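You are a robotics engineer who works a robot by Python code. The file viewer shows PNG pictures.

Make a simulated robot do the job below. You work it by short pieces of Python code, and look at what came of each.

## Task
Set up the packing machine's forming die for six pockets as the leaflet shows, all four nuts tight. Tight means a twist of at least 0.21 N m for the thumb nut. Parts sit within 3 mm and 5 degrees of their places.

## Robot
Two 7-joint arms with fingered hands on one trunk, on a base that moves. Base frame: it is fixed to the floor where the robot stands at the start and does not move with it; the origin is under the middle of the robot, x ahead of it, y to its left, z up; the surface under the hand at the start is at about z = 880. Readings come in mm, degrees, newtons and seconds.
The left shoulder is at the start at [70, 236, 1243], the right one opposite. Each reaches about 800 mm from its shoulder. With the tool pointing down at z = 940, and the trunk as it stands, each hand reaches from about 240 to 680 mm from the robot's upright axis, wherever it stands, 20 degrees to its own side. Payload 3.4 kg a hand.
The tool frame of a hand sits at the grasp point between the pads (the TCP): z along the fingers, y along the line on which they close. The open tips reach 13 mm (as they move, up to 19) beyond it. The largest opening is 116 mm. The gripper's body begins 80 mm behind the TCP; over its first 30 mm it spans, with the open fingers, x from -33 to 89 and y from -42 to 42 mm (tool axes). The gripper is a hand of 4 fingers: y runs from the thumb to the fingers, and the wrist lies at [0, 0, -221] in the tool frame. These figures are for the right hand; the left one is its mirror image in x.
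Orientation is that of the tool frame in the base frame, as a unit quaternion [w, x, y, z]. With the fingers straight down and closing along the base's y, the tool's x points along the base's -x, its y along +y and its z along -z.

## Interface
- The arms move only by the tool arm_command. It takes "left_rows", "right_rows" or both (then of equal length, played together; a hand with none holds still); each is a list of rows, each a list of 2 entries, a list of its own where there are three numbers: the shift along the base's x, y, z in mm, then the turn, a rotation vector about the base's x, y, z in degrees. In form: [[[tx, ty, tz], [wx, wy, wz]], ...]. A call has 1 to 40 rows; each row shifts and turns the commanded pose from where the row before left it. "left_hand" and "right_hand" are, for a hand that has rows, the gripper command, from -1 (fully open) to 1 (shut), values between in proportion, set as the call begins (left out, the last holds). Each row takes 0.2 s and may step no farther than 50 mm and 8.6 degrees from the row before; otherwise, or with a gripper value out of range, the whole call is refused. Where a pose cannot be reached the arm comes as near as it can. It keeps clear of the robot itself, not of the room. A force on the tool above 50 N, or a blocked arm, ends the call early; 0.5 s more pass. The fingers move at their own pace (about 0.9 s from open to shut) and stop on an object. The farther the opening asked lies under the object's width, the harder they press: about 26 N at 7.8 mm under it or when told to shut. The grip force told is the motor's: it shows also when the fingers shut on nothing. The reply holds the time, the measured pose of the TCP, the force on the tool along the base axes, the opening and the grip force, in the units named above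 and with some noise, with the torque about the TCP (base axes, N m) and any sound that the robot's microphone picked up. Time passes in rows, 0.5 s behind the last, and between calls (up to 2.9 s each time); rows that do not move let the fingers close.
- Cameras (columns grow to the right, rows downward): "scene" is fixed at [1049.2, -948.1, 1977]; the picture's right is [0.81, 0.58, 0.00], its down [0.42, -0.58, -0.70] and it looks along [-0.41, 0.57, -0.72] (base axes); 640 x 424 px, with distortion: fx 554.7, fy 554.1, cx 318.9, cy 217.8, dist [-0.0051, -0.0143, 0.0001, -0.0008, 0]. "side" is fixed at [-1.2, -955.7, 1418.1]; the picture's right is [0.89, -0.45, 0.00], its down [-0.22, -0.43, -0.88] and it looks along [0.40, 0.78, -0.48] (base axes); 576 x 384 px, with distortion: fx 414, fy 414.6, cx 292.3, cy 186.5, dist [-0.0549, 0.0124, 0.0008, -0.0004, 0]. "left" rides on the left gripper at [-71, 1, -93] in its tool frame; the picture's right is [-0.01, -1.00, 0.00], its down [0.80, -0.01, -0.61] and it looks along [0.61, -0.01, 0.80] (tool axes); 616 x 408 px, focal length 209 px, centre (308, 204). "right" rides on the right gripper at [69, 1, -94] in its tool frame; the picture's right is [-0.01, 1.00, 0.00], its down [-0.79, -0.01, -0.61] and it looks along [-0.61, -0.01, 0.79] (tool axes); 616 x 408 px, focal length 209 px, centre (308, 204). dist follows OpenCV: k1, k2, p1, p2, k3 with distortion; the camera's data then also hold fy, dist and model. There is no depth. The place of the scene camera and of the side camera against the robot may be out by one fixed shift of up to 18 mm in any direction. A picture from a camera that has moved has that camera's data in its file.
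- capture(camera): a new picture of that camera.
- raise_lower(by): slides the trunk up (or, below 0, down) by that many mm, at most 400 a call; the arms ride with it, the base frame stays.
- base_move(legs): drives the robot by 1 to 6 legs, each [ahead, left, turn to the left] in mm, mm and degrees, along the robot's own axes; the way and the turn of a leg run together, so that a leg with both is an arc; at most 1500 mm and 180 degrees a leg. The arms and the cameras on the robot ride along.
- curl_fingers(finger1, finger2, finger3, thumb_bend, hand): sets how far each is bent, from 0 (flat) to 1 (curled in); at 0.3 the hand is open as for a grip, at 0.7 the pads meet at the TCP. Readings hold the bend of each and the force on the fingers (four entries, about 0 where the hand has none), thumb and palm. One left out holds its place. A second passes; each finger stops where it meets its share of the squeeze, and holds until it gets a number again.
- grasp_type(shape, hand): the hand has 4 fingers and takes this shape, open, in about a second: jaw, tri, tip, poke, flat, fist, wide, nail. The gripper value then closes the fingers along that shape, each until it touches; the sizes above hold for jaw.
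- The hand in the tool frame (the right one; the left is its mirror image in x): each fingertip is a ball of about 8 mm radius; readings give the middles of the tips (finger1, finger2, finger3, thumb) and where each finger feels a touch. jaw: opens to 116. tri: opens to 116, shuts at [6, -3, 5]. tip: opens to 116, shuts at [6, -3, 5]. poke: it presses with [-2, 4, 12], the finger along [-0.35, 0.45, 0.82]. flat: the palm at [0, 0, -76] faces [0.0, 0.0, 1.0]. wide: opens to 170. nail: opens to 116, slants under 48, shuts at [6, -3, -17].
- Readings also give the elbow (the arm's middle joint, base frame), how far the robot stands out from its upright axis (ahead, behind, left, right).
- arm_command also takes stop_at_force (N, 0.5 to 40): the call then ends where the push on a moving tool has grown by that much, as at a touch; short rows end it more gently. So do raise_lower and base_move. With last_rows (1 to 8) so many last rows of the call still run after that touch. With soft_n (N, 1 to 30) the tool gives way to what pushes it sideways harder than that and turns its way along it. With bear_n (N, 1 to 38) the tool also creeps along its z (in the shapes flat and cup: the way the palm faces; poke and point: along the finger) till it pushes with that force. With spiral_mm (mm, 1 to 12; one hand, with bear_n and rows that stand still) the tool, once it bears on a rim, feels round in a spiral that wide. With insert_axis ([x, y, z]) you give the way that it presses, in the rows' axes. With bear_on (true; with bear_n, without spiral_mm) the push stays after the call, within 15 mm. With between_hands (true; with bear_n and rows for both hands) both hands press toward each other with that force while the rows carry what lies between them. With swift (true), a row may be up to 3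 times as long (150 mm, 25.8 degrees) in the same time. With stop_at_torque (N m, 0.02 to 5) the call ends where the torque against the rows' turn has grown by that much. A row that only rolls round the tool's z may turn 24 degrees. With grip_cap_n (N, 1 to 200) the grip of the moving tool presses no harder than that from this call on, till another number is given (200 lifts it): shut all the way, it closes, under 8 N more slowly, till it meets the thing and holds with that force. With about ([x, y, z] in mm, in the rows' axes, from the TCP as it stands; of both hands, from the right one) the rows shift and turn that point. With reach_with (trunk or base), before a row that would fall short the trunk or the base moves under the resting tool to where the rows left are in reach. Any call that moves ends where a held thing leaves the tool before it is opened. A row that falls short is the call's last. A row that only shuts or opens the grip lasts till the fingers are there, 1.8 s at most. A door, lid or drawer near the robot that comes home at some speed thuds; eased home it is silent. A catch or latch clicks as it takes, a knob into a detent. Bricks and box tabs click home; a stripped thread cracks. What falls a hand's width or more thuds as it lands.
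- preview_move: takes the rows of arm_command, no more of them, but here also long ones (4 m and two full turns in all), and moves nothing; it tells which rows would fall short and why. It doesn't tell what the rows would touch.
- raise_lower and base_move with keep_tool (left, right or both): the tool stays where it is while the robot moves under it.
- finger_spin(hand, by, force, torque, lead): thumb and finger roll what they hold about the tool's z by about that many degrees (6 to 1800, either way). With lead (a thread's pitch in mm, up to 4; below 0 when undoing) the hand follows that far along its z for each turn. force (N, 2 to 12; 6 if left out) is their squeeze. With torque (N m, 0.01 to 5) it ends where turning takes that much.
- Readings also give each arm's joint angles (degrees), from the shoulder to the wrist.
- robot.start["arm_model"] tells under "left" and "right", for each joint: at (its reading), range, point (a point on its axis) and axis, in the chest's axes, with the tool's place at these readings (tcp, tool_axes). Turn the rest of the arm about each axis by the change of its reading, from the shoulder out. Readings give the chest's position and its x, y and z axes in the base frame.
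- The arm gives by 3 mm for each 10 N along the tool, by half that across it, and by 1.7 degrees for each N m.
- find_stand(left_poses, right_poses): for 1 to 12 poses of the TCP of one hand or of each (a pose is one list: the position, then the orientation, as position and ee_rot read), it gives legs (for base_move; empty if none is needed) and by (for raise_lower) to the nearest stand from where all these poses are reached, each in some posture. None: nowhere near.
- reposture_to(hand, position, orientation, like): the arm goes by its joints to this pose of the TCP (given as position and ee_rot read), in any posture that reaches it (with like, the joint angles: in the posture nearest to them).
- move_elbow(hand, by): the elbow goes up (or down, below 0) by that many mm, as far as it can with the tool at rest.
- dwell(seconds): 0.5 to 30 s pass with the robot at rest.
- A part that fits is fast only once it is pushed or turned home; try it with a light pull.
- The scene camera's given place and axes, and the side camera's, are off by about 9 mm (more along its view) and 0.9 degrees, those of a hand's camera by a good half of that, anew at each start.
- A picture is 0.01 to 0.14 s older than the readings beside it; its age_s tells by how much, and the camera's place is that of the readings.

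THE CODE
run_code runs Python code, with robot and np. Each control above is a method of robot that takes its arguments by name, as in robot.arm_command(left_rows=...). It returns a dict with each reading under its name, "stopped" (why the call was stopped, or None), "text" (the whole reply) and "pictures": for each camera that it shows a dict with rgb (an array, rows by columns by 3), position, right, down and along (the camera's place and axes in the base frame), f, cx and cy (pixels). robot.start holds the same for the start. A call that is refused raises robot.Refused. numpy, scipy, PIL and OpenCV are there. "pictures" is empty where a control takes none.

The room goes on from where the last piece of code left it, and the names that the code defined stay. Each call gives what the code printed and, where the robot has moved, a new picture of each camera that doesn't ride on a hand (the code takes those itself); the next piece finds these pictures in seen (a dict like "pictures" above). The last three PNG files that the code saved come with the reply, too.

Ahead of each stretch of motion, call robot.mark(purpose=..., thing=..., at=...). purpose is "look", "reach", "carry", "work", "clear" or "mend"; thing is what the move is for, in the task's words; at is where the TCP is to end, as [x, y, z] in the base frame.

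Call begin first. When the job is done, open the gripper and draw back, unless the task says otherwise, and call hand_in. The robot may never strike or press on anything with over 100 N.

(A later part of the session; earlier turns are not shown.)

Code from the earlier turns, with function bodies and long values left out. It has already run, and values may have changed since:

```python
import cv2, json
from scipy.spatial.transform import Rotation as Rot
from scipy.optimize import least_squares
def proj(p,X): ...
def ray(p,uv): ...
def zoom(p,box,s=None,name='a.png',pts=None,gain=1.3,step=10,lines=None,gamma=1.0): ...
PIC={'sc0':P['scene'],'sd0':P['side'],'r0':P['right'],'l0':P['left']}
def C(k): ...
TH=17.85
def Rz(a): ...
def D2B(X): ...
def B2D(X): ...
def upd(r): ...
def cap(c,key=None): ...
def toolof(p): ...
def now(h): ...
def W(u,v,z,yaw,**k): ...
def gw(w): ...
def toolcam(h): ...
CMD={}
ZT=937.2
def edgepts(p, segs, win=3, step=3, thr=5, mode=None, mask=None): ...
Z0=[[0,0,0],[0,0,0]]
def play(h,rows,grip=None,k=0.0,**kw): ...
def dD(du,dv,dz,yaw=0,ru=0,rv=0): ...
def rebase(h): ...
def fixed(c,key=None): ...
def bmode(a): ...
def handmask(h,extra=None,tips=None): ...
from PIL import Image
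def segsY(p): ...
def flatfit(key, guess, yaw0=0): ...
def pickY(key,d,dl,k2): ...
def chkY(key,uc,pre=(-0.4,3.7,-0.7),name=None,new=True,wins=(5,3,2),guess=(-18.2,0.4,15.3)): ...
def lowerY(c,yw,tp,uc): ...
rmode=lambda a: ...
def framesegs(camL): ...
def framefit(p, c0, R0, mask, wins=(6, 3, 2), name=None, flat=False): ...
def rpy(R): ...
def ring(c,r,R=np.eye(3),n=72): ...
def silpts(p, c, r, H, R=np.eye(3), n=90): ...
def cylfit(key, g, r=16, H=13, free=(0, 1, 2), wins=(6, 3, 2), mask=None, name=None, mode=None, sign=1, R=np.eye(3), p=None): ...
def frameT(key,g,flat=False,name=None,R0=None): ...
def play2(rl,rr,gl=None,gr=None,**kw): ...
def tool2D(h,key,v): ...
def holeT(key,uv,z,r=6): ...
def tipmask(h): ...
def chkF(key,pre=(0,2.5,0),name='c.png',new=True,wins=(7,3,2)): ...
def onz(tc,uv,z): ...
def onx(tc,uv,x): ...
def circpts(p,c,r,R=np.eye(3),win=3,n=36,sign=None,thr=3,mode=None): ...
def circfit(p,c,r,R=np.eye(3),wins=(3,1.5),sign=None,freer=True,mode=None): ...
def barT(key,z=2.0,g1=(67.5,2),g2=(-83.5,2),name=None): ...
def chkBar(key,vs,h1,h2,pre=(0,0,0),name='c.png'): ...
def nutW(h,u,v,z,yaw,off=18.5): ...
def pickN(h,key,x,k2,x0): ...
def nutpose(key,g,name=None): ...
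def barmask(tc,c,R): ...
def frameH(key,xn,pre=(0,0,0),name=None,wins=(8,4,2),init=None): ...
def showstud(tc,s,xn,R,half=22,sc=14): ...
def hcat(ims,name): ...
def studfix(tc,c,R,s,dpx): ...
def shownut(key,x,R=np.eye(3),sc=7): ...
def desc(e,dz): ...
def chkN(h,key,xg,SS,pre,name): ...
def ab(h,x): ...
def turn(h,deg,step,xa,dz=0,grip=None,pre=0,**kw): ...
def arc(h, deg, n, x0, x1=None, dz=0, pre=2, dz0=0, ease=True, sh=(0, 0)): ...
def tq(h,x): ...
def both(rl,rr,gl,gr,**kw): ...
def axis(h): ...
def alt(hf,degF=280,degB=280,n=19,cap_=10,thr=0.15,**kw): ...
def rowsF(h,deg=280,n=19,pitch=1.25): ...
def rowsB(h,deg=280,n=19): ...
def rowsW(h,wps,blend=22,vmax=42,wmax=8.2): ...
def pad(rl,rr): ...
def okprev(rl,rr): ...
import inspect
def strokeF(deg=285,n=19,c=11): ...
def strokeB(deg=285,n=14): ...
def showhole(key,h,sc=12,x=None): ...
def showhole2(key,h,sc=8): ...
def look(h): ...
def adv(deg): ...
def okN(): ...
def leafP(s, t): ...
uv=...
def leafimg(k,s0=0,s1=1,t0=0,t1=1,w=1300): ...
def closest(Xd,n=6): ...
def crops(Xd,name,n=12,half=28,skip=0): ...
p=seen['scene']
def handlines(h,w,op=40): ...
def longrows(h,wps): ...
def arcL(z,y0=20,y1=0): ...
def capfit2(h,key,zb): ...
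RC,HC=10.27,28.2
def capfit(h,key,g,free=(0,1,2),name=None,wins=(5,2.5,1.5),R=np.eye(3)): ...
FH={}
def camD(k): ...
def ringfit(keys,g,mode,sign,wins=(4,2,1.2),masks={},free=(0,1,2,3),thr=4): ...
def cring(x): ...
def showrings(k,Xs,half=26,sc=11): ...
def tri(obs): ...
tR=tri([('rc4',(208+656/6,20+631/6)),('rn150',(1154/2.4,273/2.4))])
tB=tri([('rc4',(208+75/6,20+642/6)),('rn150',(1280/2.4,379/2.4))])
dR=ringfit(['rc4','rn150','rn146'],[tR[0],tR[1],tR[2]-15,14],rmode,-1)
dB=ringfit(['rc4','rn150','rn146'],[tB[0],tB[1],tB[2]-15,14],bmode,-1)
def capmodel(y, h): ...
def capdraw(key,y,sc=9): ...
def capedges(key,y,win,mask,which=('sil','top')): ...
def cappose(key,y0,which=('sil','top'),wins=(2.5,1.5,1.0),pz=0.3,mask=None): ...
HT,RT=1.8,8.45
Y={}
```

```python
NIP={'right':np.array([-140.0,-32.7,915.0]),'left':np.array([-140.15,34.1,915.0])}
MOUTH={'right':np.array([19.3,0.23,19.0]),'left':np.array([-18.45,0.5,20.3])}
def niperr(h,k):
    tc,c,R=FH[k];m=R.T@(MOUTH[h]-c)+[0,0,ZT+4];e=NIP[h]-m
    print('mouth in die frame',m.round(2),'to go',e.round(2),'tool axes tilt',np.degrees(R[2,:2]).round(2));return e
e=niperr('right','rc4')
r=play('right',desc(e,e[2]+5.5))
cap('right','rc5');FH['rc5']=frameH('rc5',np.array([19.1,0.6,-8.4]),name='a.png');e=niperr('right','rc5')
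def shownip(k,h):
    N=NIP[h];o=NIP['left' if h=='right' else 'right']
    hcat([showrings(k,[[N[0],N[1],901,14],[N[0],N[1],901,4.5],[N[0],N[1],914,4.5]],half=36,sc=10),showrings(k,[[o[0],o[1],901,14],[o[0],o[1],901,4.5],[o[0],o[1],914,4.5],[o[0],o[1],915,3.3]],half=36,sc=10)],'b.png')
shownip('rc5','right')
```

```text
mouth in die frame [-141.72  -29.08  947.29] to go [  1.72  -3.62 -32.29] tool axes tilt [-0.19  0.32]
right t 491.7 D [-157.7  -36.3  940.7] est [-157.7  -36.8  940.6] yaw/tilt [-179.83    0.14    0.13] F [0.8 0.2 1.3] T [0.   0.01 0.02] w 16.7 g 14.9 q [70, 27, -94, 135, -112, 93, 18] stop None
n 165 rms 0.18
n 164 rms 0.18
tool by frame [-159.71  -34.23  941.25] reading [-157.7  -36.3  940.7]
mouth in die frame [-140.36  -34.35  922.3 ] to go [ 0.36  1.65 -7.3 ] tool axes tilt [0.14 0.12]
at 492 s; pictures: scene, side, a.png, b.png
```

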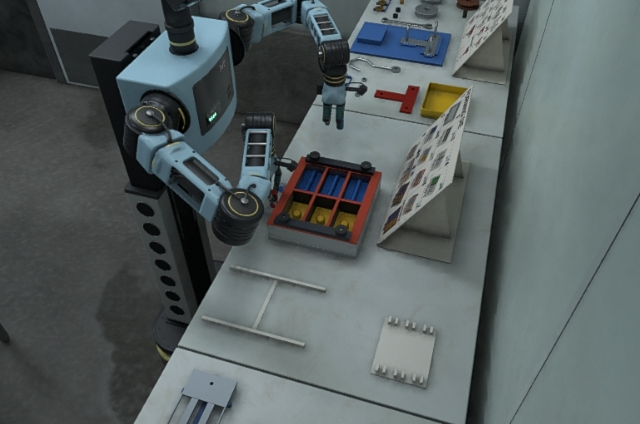

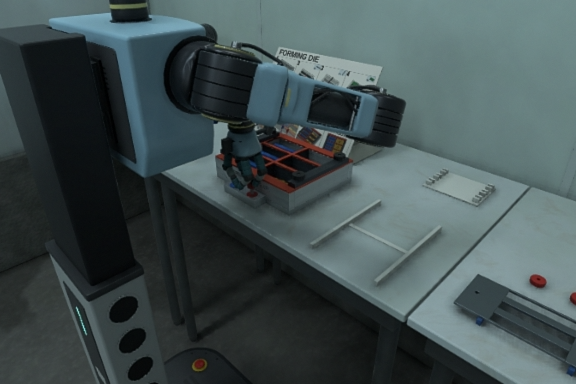

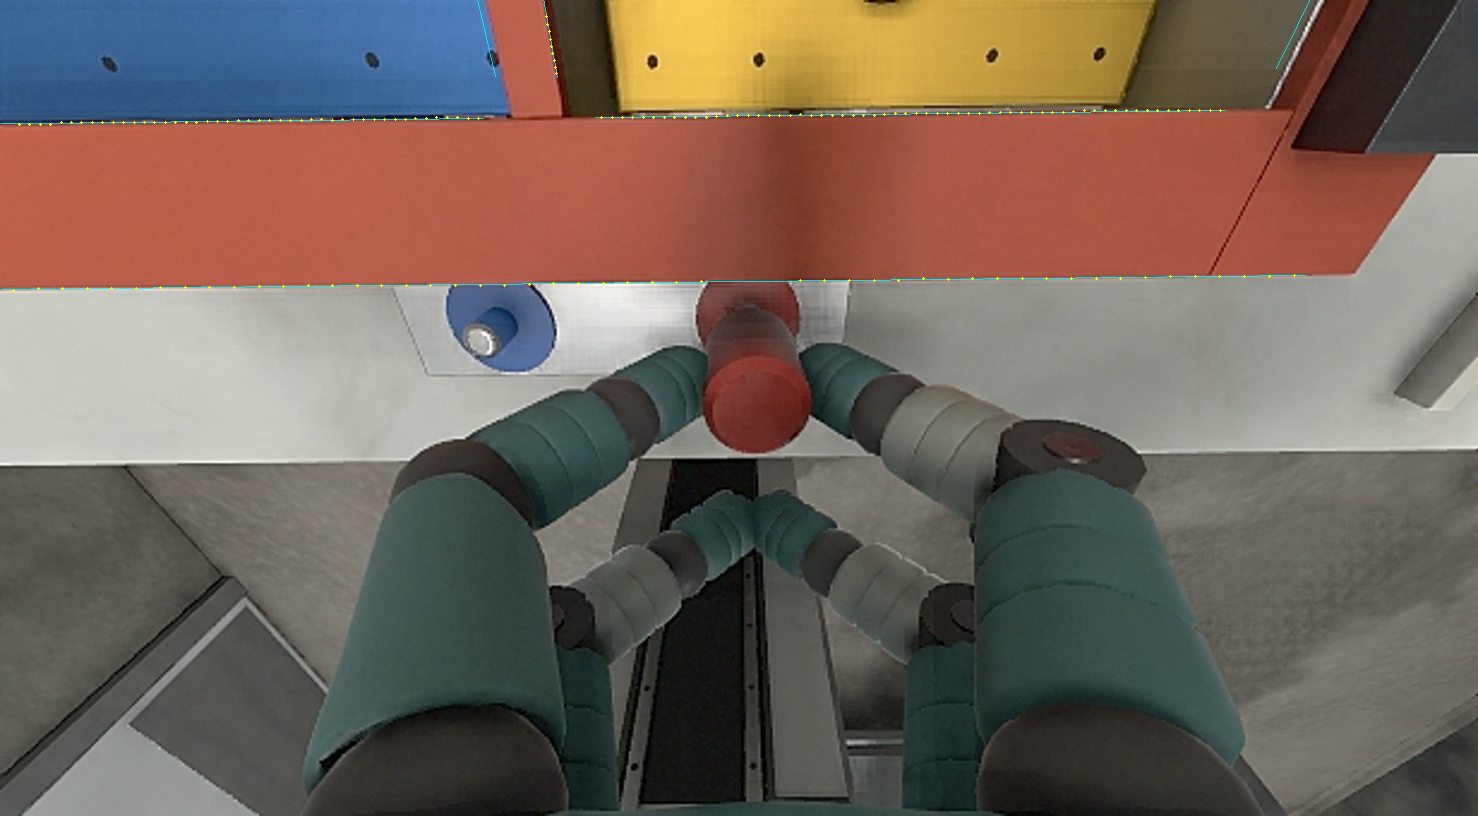

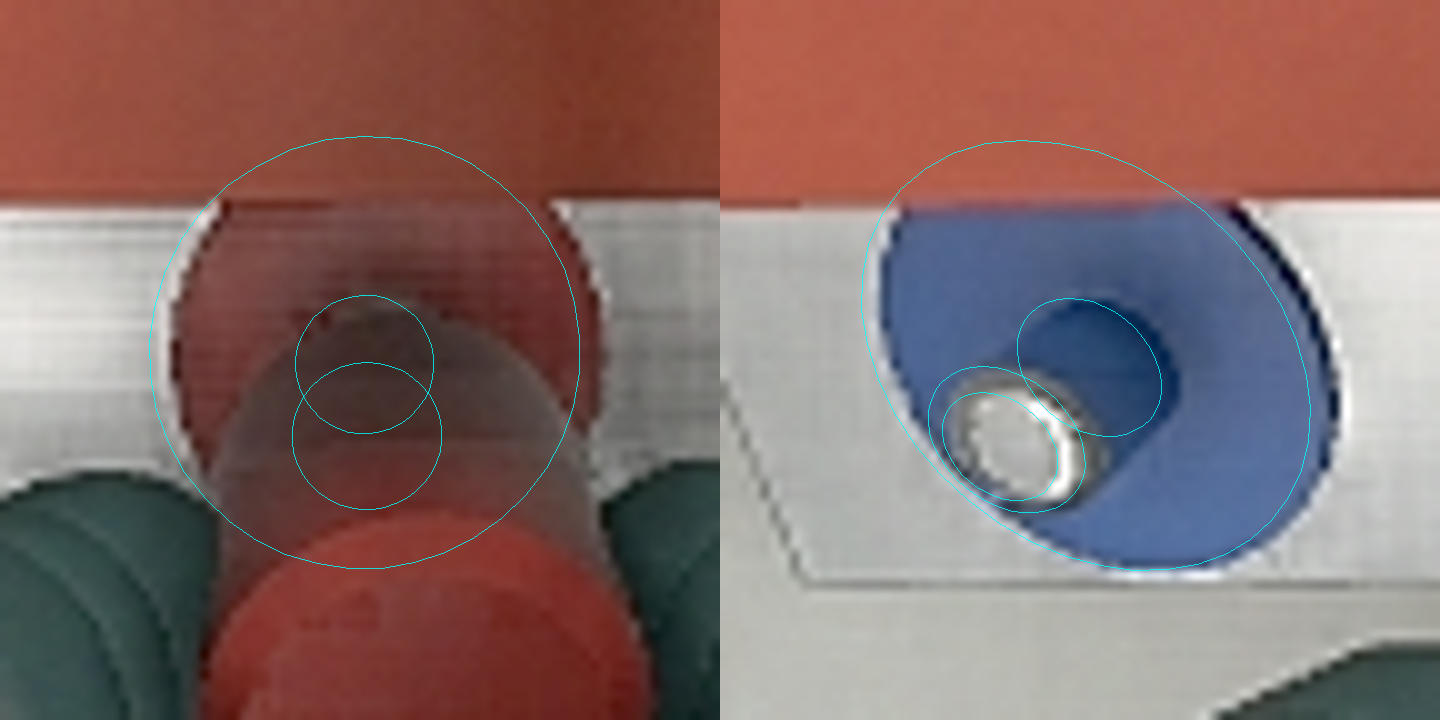

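```python
FH['rc5']=frameH('rc5',np.array([19.1,0.6,-8.4]),pre=(-1.7,3.4,0),wins=(4,2))
def discfix(k,h):
    tc,c,R=FH[k];p=camD(k);m=np.zeros((408,616),np.uint8)
    # mask: frame (beyond its near edge), the held cap, the fingertips
    ed=proj(p,np.array([[-120.9,v,ZT+4] for v in(-100,100)]));ed=ed[np.argsort(ed[:,0])]
    cv2.fillPoly(m,[np.array([[ed[0,0],0],ed[0],ed[1],[ed[1,0],0]]).round().astype(np.int32)],1)
    t=MOUTH[h];pts=proj(tc,np.vstack([ring(t,RC+1.2),ring(t-[0,0,30],RC+1.2)]));cv2.fillConvexPoly(m,cv2.convexHull(pts.round().astype(np.int32)),1)
    m=(m>0)|tipmask(h);out=[]
    for hh,mode in(('right',rmode),('left',bmode)):
        try:
            x=ringfit([k],[NIP[hh][0],NIP[hh][1],901,13.97],mode,-1,masks={k:m},free=(0,1));out.append(x[:2]-NIP[hh][:2])
        except Exception as e: print(hh,e);out.append(np.full(2,np.nan))
    print('disc offsets',np.round(out,2));return np.array(out)
o=discfix('rc5','right');e=niperr('right','rc5');shownip('rc5','right')
print(Y['rc4'],cappose('rc5',[19.1,0.6,5.2,0,0]))
```

```text
n 174 rms 0.2
n 174 rms 0.21
tool by frame [-159.74  -32.9   940.58] reading [-157.7  -36.3  940.7]
ring [-140.14  -32.68  901.     13.97] med 0.13 [10]
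ring [-140.14   34.19  901.     13.97] med 0.18 [25]
disc offsets [[-0.14  0.02]
 [ 0.01  0.09]]
mouth in die frame [-140.4   -32.95  921.63] to go [ 0.4   0.25 -6.63] tool axes tilt [0.13 0.36]
rc5 cap [19.48  0.54  3.19  1.16  0.42] mouth [19.59  0.23 18.39] n 49 med 0.07
[19.62947166  0.54169476  2.80505846  1.18736894  0.34003213] [19.48284263  0.54295776  3.19097356  1.1630203   0.41818168]
at 492 s; pictures: b.png
```

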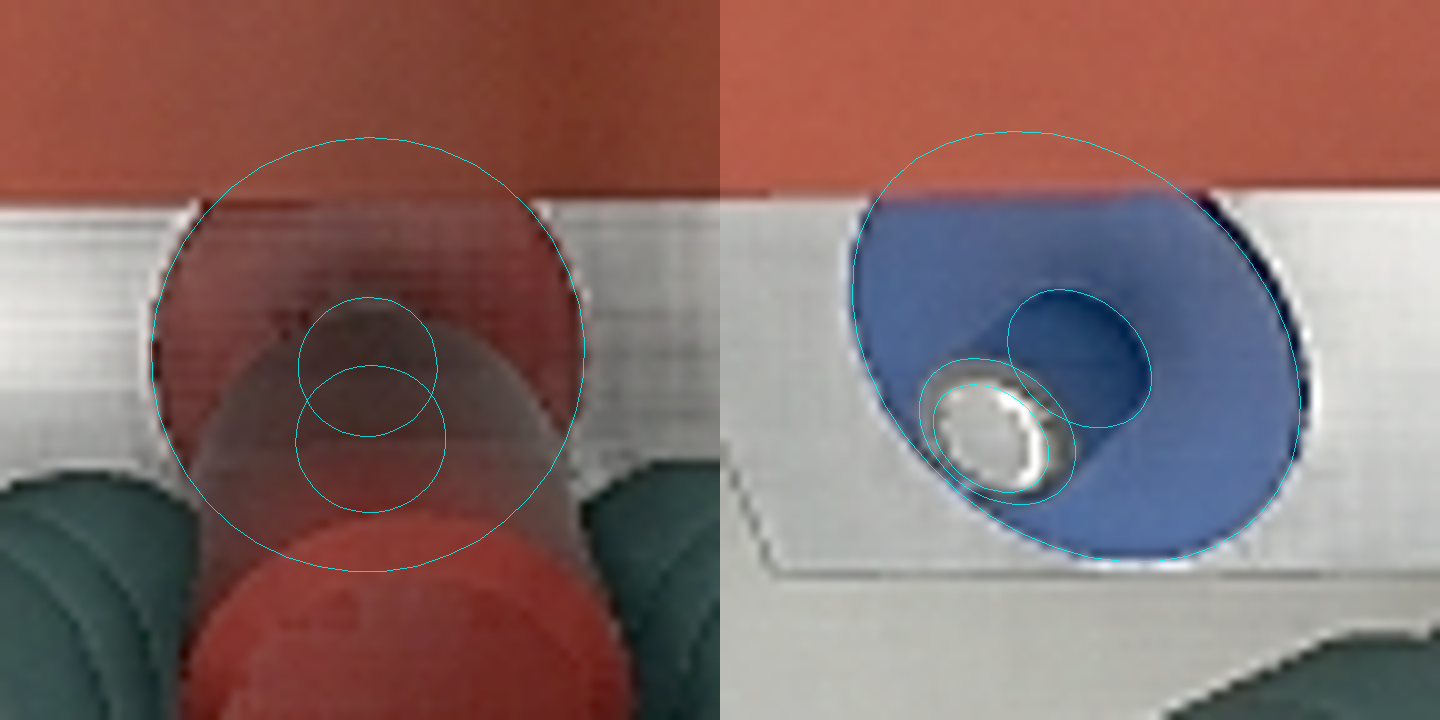

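```python
robot.mark(purpose="work",thing="red cap onto the red nipple",at=[float(x) for x in CMD['right'][0]+[0,0,-21]])
z0=now('right')[0][2]
r=play('right',[dD(0.3,0.25,-3)]+[dD(0,0,-2.5)]*8,stop_at_force=6,grip_cap_n=20)
print('went',round(z0-now('right')[0][2],1),[l for l in r['text'].split('\n') if 'sound' in l or 'heard' in l],r['right_finger forces'])
cap('right','rc6');y=cappose('rc6',[19.1,0.6,4,1,0]);FH['rc6']=frameH('rc6',np.array([19.1,0.6,-8.4]),pre=(-1.7,3.4,0),wins=(4,2));o=discfix('rc6','right');e=niperr('right','rc6');shownip('rc6','right');capdraw('rc6',y).save('a.png')
```

```text
right t 494.3 D [-157.2  -36.4  922. ] est [-156.9  -33.8  922. ] yaw/tilt [-179.9     0.26    0.06] F [1.4 0.9 0.6] T [-0.05 -0.08  0.04] w 15.5 g 19.5 q [69, 27, -97, 133, -115, 91, 17] stop stopped in row 9 (right hand): the force on the tool changed by as much as was asked; the commanded pose now lies on the row's line, as far along as the tool got
    stopped in row 9 (right hand) the force on the tool changed by as much as was asked; the commanded pose now lies on the row's line, as far along as the tool got
went 18.7 [] [18.4, 0.0, 0.0, 0.0, 19.0, 0.0]
rc6 cap [19.75  0.43  2.84  0.29  0.32] mouth [19.84  0.35 18.04] n 46 med 0.06
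n 143 rms 0.17
n 142 rms 0.17
tool by frame [-159.24  -33.09  921.4 ] reading [-157.2  -36.4  922. ]
right arrays used as indices must be of integer (or boolean) type
ring [-140.21   33.77  901.     13.97] med 0.18 [18]
disc offsets [[  nan   nan]
 [-0.06 -0.33]]
mouth in die frame [-139.85  -33.23  902.49] to go [-0.15  0.53 12.51] tool axes tilt [0.26 0.05]
at 494 s; pictures: scene, side, b.png, a.png
```

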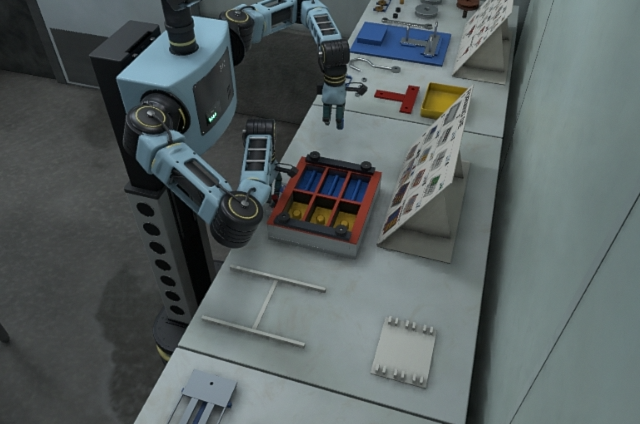

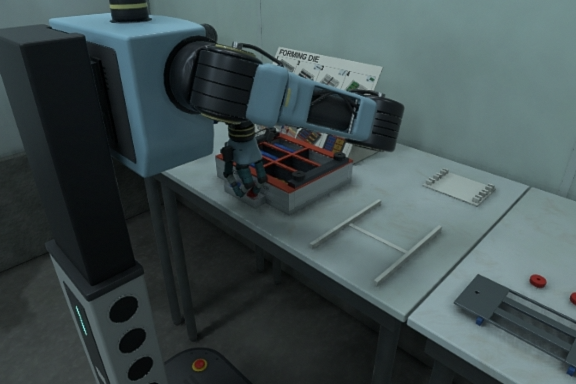

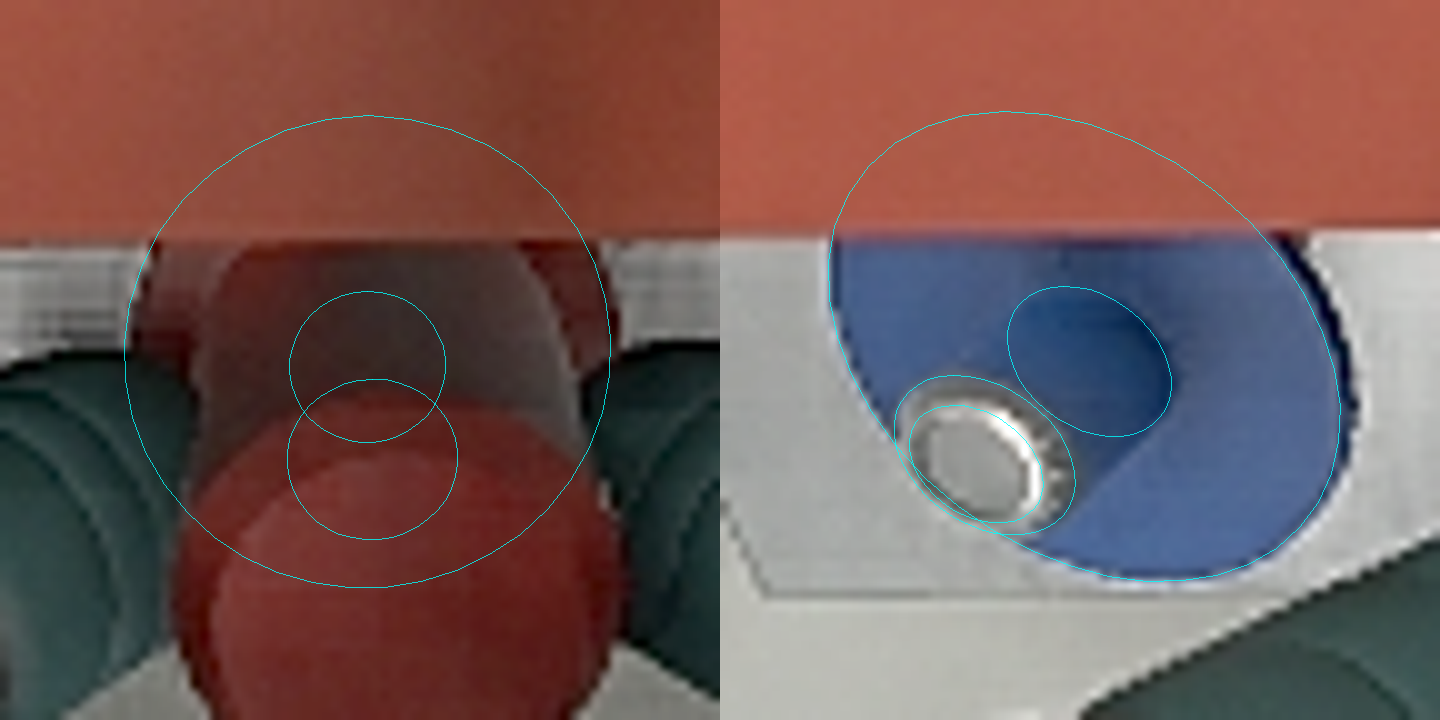

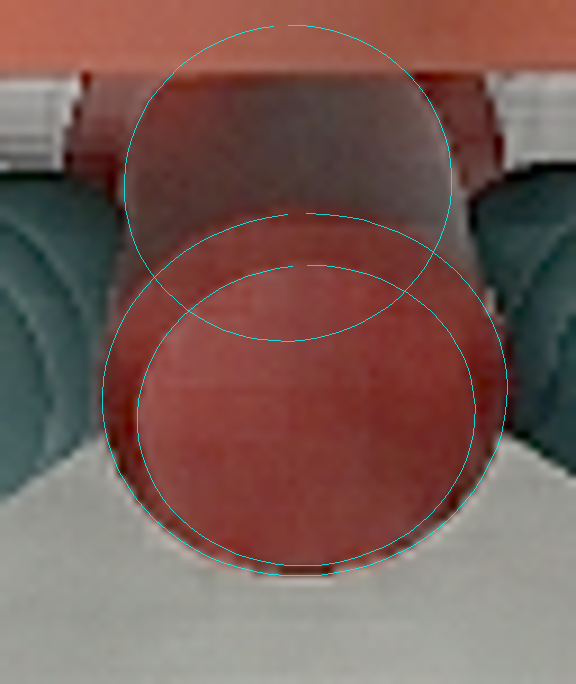

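```python
z1=now('right')[0][2]
r=play('right',[Z0]*5,bear_n=14)
print(r['text'][:200]);print([l for l in r['text'].split('\n') if any(w in l for w in('sound','heard','click','mean','bear','went'))],r['right_finger forces'],round(z1-now('right')[0][2],2),[k for k in r if not k.startswith(('left','right'))])
cap('right','rc7');y=cappose('rc7',[19.1,0.6,3,0.3,0]);FH['rc7']=frameH('rc7',np.array([19.1,0.6,-8.4]),pre=(-1.7,3.4,0),wins=(4,2));e=niperr('right','rc7');shownip('rc7','right')
fixed('side','d161');p=C('d161');uv=proj(p,D2B([-140,-33,915]));zoom(p,(int(uv[0])-40,int(uv[1])-35,int(uv[0])+40,int(uv[1])+25),12,'a.png',step=0,gamma=0.7)
```

```text
right t 495.7 D [-157.9  -35.   920.8] est [-157.6  -32.4  920.8] yaw/tilt [-179.95    0.58    0.23] F [2.6 0.4 8.6] T [ 0.03 -0.18  0.01] w 15.6 g 20.6 q [69, 27, -97, 133, -116, 91, 17] stop None
    heard snap
clock: 495.7
left_position: [297.1, 165.4, 1005.5]
left_ee_rot: [0.002, -0.241, 0.971, -0.001]
left_contact_force: [0.8, -1.1, -0.3]
left_mean force: [0.04, 0.11, -0.17]
left_wrist_torque: [0.02, -0.0
['left_mean force: [0.04, 0.11, -0.17]', 'right_mean force: [2.32, 1.2, 8.61]', 'heard: snap'] [19.6, 0.0, 0.0, 0.1, 20.8, 0.0] 1.17 ['stopped', 'text', 'clock', 'trunk travel left (down, up)', 'robot x, y, heading', 'stands out', 'chest position', 'chest axes', 'heard', 'pictures']
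rc7 cap [19.91  0.42  1.17 -0.4   0.04] mouth [19.92  0.52 16.37] n 50 med 0.08
n 132 rms 0.18
Traceback (most recent call last):
  File "code206", line 5, in <module>
    cap('right','rc7');y=cappose('rc7',[19.1,0.6,3,0.3,0]);FH['rc7']=frameH('rc7',np.array([19.1,0.6,-8.4]),pre=(-1.7,3.4,0),wins=(4,2));e=niperr('right','rc7');shownip('rc7','right')
                                                                     ~~~~~~^^^^^^^^^^^^^^^^^^^^^^^^^^^^^^^^^^^^^^^^^^^^^^^^^^^^^^^^^^^^^
  File "code153", line 16, in frameH
    c,R=framefit(tc,c,R,hm|barmask(tc,c,R),wins=w,name=name,flat=True)
        ~~~~~~~~^^^^^^^^^^^^^^^^^^^^^^^^^^^^^^^^^^^^^^^^^^^^^^^^^^^^^^
  File "code124", line 22, in framefit
    s=least_squares(f,x,loss='soft_l1');x=s.x
  File "code124", line 21, in f
    c,R=T(x);return np.concatenate([((proj(p,XL@R.T+c)-U)*N).sum(1)/0.3,x[3:5]/(0.02 if flat else 5)])
                                             ~~^~~~
ValueError: matmul: Input operand 1 has a mismatch in its core dimension 0, with gufunc signature (n?,k),(k,m?)->(n?,m?) (size 3 is different from 0)
at 496 s; pictures: scene, side
```

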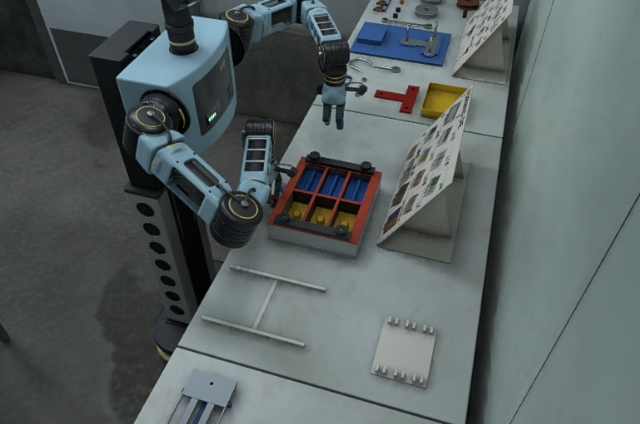

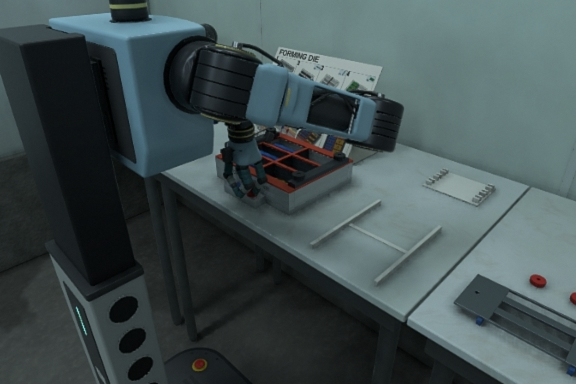

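```python
r=upd(robot.dwell(seconds=0.5));f0=r.get('right_mean force',r['right_contact_force']);print(f0,now('right')[0][2])
up=max(f0[2],0)*0.36+1.4
r=play('right',[dD(0,0,up/2),dD(0,0,up/2),Z0,Z0],)
print('up',round(up,1),r.get('right_mean force'),r.get('heard'),r['right_finger forces'])
cap('right','rc8');y=cappose('rc8',[19.6,0.5,3.5,0,0]);capdraw('rc8',y).save('a.png')
```

```text
[2.37, 1.23, 12.39] 920.7428672075134
right t 497.0 D [-157.   -36.8  921.2] est [-157.6  -32.4  926.6] yaw/tilt [-179.87    0.33    0.04] F [ 2.2 -0.6  3.9] T [-0.02 -0.06 -0.03] w 15.6 g 20.0 q [69, 27, -97, 133, -116, 91, 17] stop None
up 5.9 [2.31, 0.14, 3.91] None [20.3, 0.0, 0.1, 0.0, 19.9, 0.1]
rc8 cap [19.89  0.4   2.05 -0.36  0.18] mouth [19.93  0.49 17.25] n 48 med 0.09
at 497 s; pictures: scene, side, a.png
```

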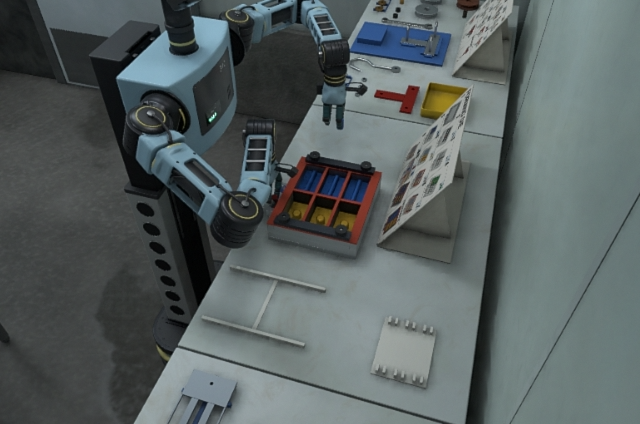

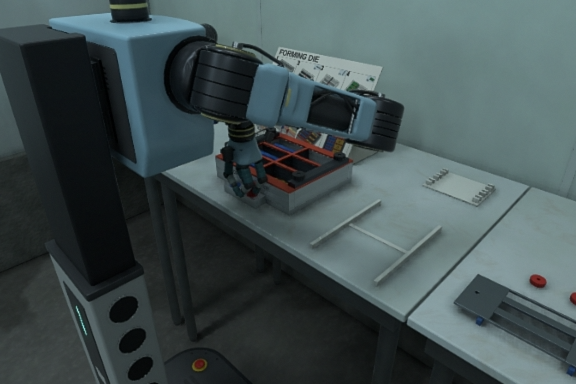

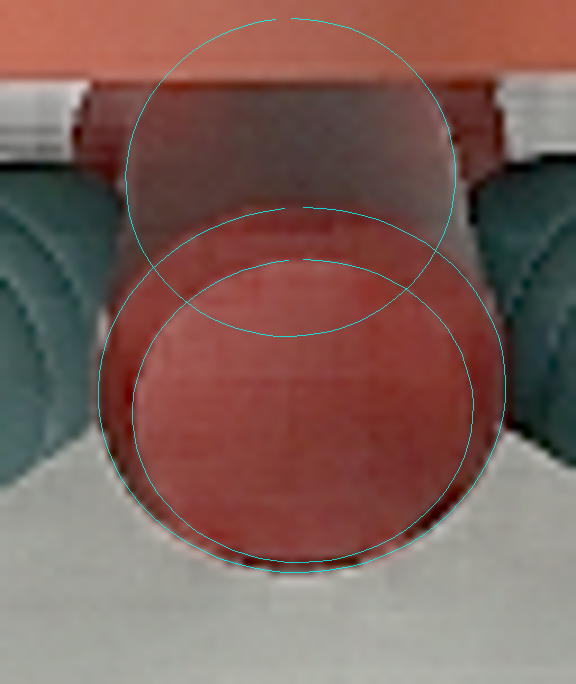

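```python
r=play('right',[dD(0,0,2.3),dD(0,0,2.2),Z0,Z0])
print(r.get('right_mean force'),r.get('heard'),r['right_finger forces']);rebase('right')
cap('right','rc9');y=cappose('rc9',[19.6,0.5,3.5,0,0])
```

```text
right t 497.9 D [-156.3  -36.8  921.6] est [-157.6  -32.4  931.1] yaw/tilt [-179.91   -0.08    0.05] F [ 3.2 -0.  -5.2] T [-0.01  0.09  0.  ] w 14.9 g 19.8 q [69, 27, -96, 133, -115, 91, 17] stop None
[3.02, 0.99, -5.17] None [17.3, 0.0, 0.1, 0.1, 17.5, 0.0]
rc9 cap [19.9   0.37  3.23 -0.26  0.42] mouth [20.01  0.44 18.43] n 46 med 0.08
at 498 s; pictures: scene, side
```

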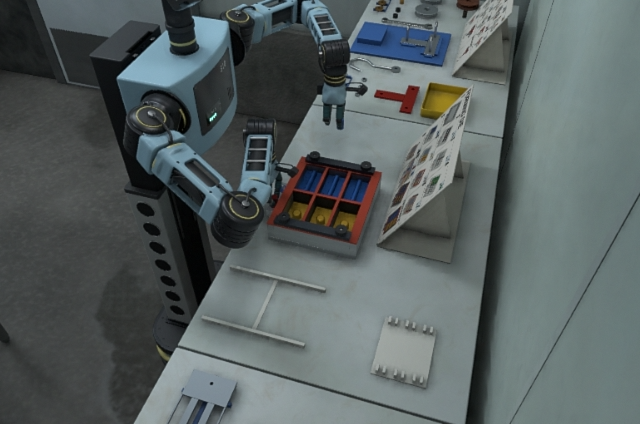

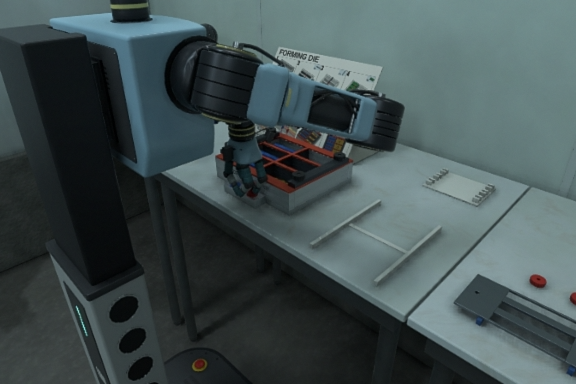

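```python
pr=B2D(CMD['right'][0]);pl=B2D(CMD['left'][0])
Rw=[W(pr[0]-1.5,pr[1],1000,180),W(-85,-130,1020,180),W(-50,-265,1040,180)]
Lw=[W(*nutW('left',-62,120,1005,4)),W(*nutW('left',-141,35,1005,0)),W(*nutW('left',-141,34,969,0))]
rr=[Z0,Z0]+rowsW('right',Rw,blend=25);rl=[Z0]*4+rowsW('left',Lw,blend=25,vmax=36)
okprev(rl,rr);print(len(rl),len(rr))
robot.mark(purpose="carry",thing="blue cap (right hand lets go of the red cap and clears)",at=[float(x) for x in Lw[-1][0]])
r=play2(rl,rr,gr=gw(40))
cap('left','lc5');print(r['left_finger forces'],r.get('heard'))
FH['lc5']=frameH('lc5',np.array([-18.5,0.8,-8]),name='a.png');o=discfix('lc5','left');e=niperr('left','lc5');shownip('lc5','left');y=cappose('lc5',[-18.4,0.8,5.8,1,0])
```

```text
14 12
left t 504.1 D [-160.7   33.5  969.9] est [-159.5   34.   969. ] yaw/tilt [ 0.1  -0.11  0.18] F [-0.3 -0.9  0.3] T [-0.   -0.01  0.01] w 15.4 g 15.5 q [74, 25, -91, 135, -106, 95, 20] stop None
right t 504.1 D [ -52.2 -263.9 1044.5] est [ -50. -265. 1040.] yaw/tilt [179.76   0.07   0.01] F [-0.6  0.1 -0.3] T [ 0.02 -0.04 -0.03] w 41.2 g 0.0 q [76, 77, -71, 134, -88, 96, -34] stop None
[13.6, 0.0, 0.1, 0.0, 13.6, 0.0] None
n 175 rms 0.19
n 175 rms 0.2
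tool by frame [-161.75   36.49  968.55] reading [-160.7   33.5  969.9]
ring [-140.13  -31.97  901.     13.97] med 0.15 [18]
ring [-140.56   35.08  901.     13.97] med 0.21 [19]
disc offsets [[-0.13  0.73]
 [-0.41  0.98]]
mouth in die frame [-143.34   37.09  948.22] to go [  3.19  -2.99 -33.22] tool axes tilt [-0.11  0.17]
lc5 cap [-18.93   0.08   4.6   -0.69  -0.42] mouth [-19.05   0.26  19.8 ] n 44 med 0.08
at 504 s; pictures: scene, side, a.png, b.png
```

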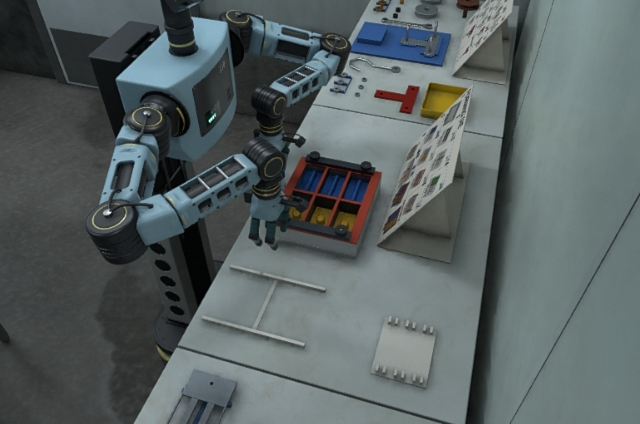

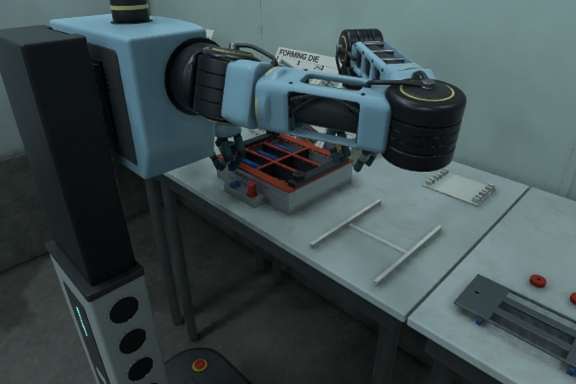

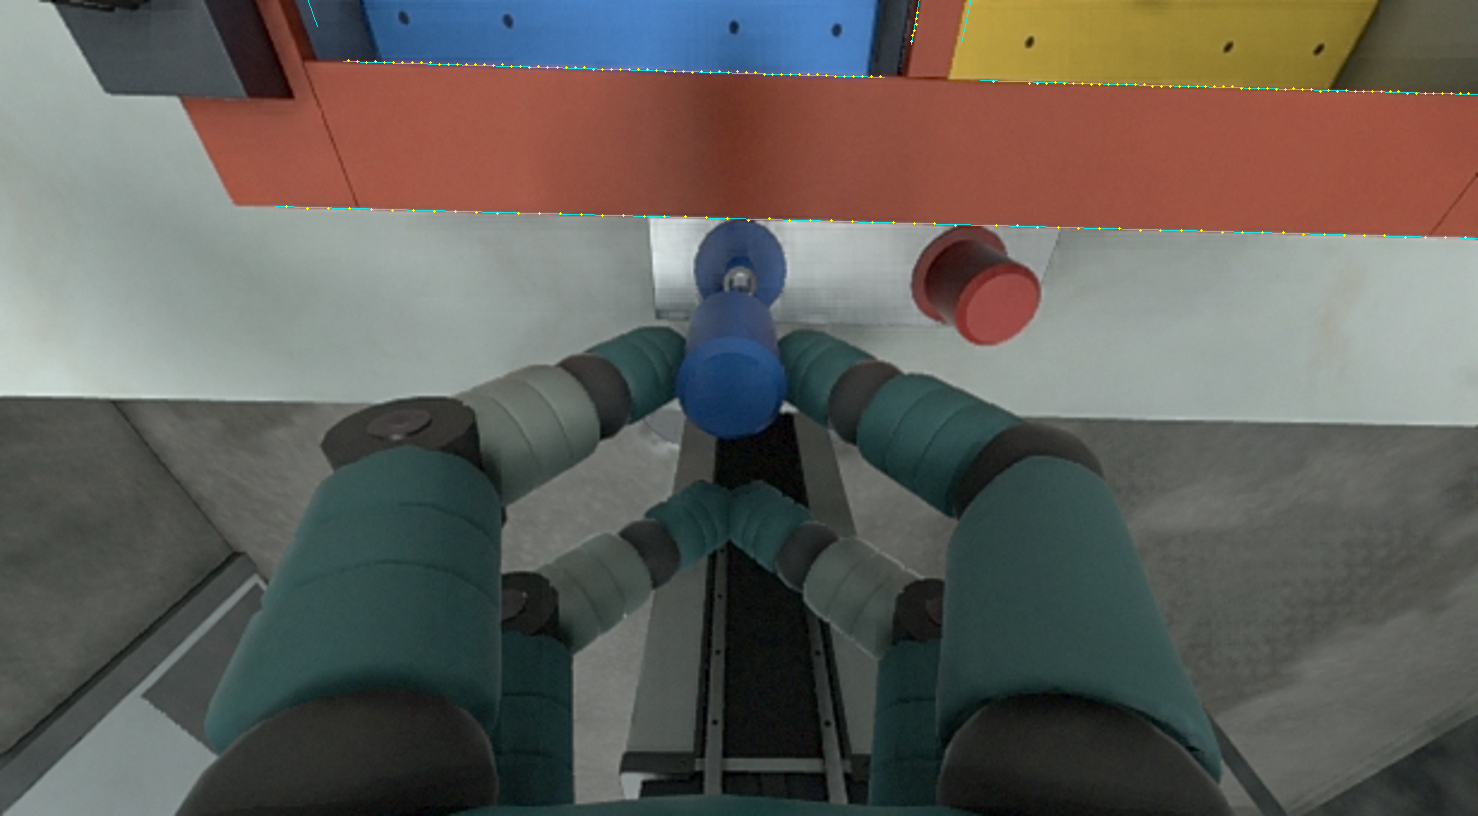

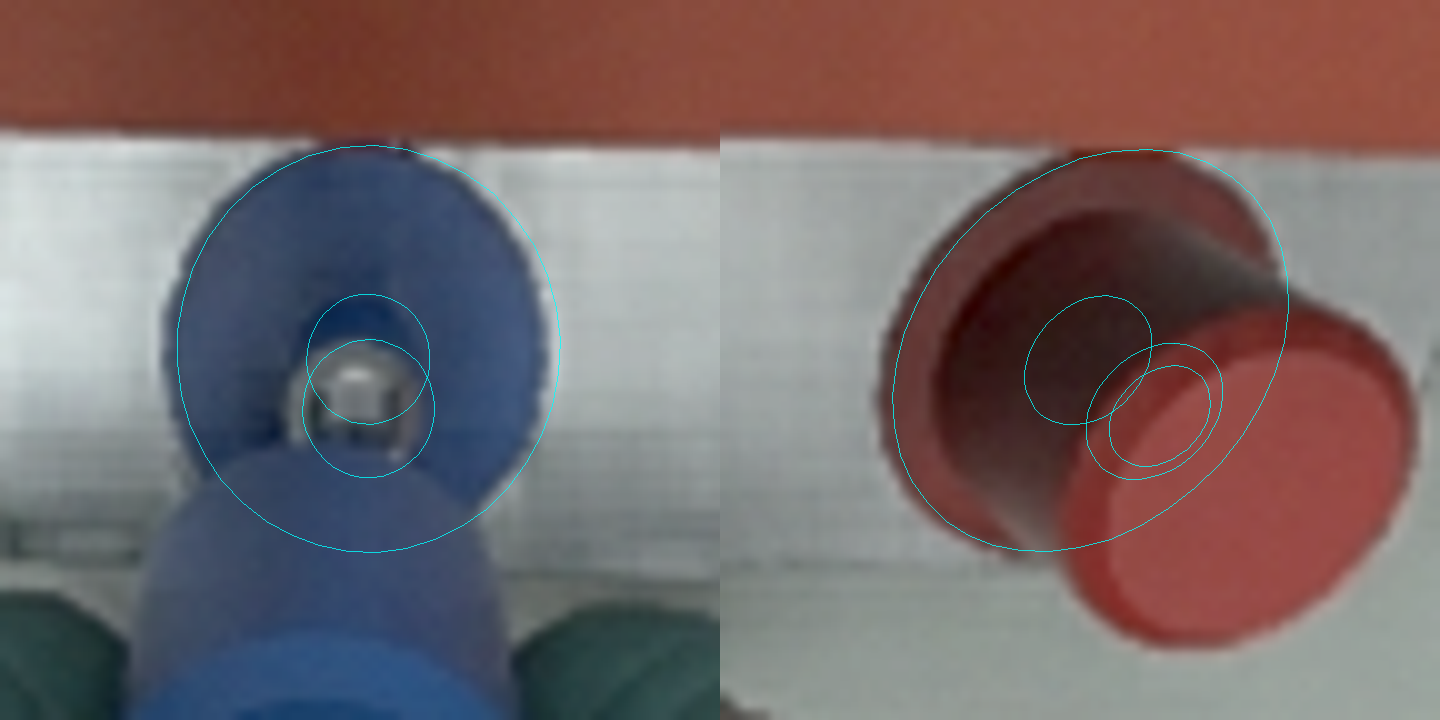

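```python
MOUTH['left']=np.array([-18.75,0.28,20.4])
e=niperr('left','lc5');e[:2]+=[-0.35,0.95]
r=play('left',desc(e,e[2]+6))
cap('left','lc6');FH['lc6']=frameH('lc6',np.array([-18.5,0.8,-8]),pre=(-1,2.0,-1),wins=(4,2));o=discfix('lc6','left');e=niperr('left','lc6');shownip('lc6','left');y=cappose('lc6',[-18.4,0.3,5.8,0,0]);capdraw('lc6',y).save('a.png')
```

```text
mouth in die frame [-143.04   36.87  948.12] to go [  2.89  -2.77 -33.12] tool axes tilt [-0.11  0.17]
left t 505.3 D [-156.5   32.2  941.6] est [-157.    32.2  941.9] yaw/tilt [ 0.05 -0.14  0.3 ] F [-0.2 -0.2  0.9] T [-0.01 -0.02  0.01] w 15.4 g 15.3 q [72, 25, -95, 133, -110, 92, 18] stop None
Traceback (most recent call last):
  File "code210", line 5, in <module>
    cap('left','lc6');FH['lc6']=frameH('lc6',np.array([-18.5,0.8,-8]),pre=(-1,2.0,-1),wins=(4,2));o=discfix('lc6','left');e=niperr('left','lc6');shownip('lc6','left');y=cappose('lc6',[-18.4,0.3,5.8,0,0]);capdraw('lc6',y).save('a.png')
                                ~~~~~~^^^^^^^^^^^^^^^^^^^^^^^^^^^^^^^^^^^^^^^^^^^^^^^^^^^^^^^^^^^
  File "code153", line 16, in frameH
    c,R=framefit(tc,c,R,hm|barmask(tc,c,R),wins=w,name=name,flat=True)
        ~~~~~~~~^^^^^^^^^^^^^^^^^^^^^^^^^^^^^^^^^^^^^^^^^^^^^^^^^^^^^^
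  File "code124", line 22, in framefit
    s=least_squares(f,x,loss='soft_l1');x=s.x
  File "code124", line 21, in f
    c,R=T(x);return np.concatenate([((proj(p,XL@R.T+c)-U)*N).sum(1)/0.3,x[3:5]/(0.02 if flat else 5)])
                                             ~~^~~~
ValueError: matmul: Input operand 1 has a mismatch in its core dimension 0, with gufunc signature (n?,k),(k,m?)->(n?,m?) (size 3 is different from 0)
at 505 s; pictures: scene, side
```

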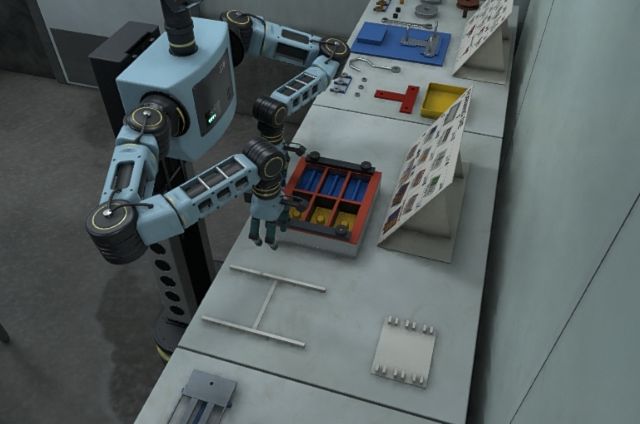

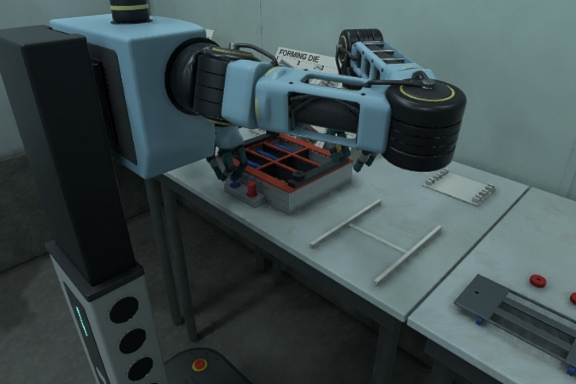

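```python
def railfit(key,pre):
    h=PIC[key]['cam'];tc=toolcam(h);tc['rgb']=PIC[key]['rgb'];tp,tR=toolof(PIC[key]);tp=tp+Rz(TH)@np.array(pre,float)
    c0,R0=tR.T@(D2B([0,0,ZT+4])-tp),tR.T@Rz(TH);x=np.zeros(4)
    T=lambda x:(c0+R0@x[:3],R0@Rz(x[3]))
    hm=handmask(h,np.vstack([ring(MOUTH[h],13),ring(MOUTH[h]-[0,0,30],13)]))
    for win in(6,3,2):
        c,R=T(x);L=[s for s in framesegs(R.T@(tc['position']-c)) if abs(s[0][0]-s[1][0])<1e-6];sg=[(c+R@A,c+R@B,R@n) for A,B,n in L]
        E=edgepts(tc,sg,win,mode=rmode,mask=hm|barmask(tc,c,R),thr=8);XL=np.array([R.T@(e[0]-c) for e in E]);U=np.array([e[1] for e in E]);N=np.array([e[2] for e in E])
        def f(x):
            c,R=T(x);return np.r_[((proj(tc,XL@R.T+c)-U)*N).sum(1)/0.3,x[1]*10,x[2]/0.5]
        x=least_squares(f,x,loss='soft_l1').x
    c,R=T(x);print('tool by rail',(R.T@(-c)+[0,0,ZT+4]).round(2),'reading',B2D(toolof(PIC[key])[0]).round(1),x.round(2));return tc,c,R
FH['lc6']=railfit('lc6',(-1,2.0,-1));o=discfix('lc6','left');e=niperr('left','lc6');shownip('lc6','left');y=cappose('lc6',[-18.4,0.3,5.8,0,0]);capdraw('lc6',y).save('a.png')
```

```text
Traceback (most recent call last):
  File "code211", line 14, in <module>
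    FH['lc6']=railfit('lc6',(-1,2.0,-1));o=discfix('lc6','left');e=niperr('left','lc6');shownip('lc6','left');y=cappose('lc6',[-18.4,0.3,5.8,0,0]);capdraw('lc6',y).save('a.png')
              ~~~~~~~^^^^^^^^^^^^^^^^^^^
  File "code211", line 12, in railfit
    x=least_squares(f,x,loss='soft_l1').x
      ~~~~~~~~~~~~~^^^^^^^^^^^^^^^^^^^^
  File "code211", line 11, in f
    c,R=T(x);return np.r_[((proj(tc,XL@R.T+c)-U)*N).sum(1)/0.3,x[1]*10,x[2]/0.5]
                                    ~~^~~~
ValueError: matmul: Input operand 1 has a mismatch in its core dimension 0, with gufunc signature (n?,k),(k,m?)->(n?,m?) (size 3 is different from 0)
at 505 s; pictures: none, as the robot has not moved
```

```python
key='lc6';h='left';tc=toolcam(h);tc['rgb']=PIC[key]['rgb'];tp,tR=toolof(PIC[key]);print(B2D(tp))
tp=tp+Rz(TH)@np.array((-1,2,-1.));c,R=tR.T@(D2B([0,0,ZT+4])-tp),tR.T@Rz(TH)
L=framesegs(R.T@(tc['position']-c))
zoom(tc,(0,0,616,340),2.4,'a.png',step=0,gamma=0.7,lines=[proj(tc,np.array([c+R@A,c+R@B])) for A,B,n in L if min((c+R@A-tc['position'])@tc['along'],(c+R@B-tc['position'])@tc['along'])>5])
Image.fromarray((np.hstack([barmask(tc,c,R),handmask(h,None)])*255).astype(np.uint8)).save('b.png')
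```

```text
[-156.49969212   32.19175213  941.62738088]
at 505 s; pictures: a.png, b.png
```

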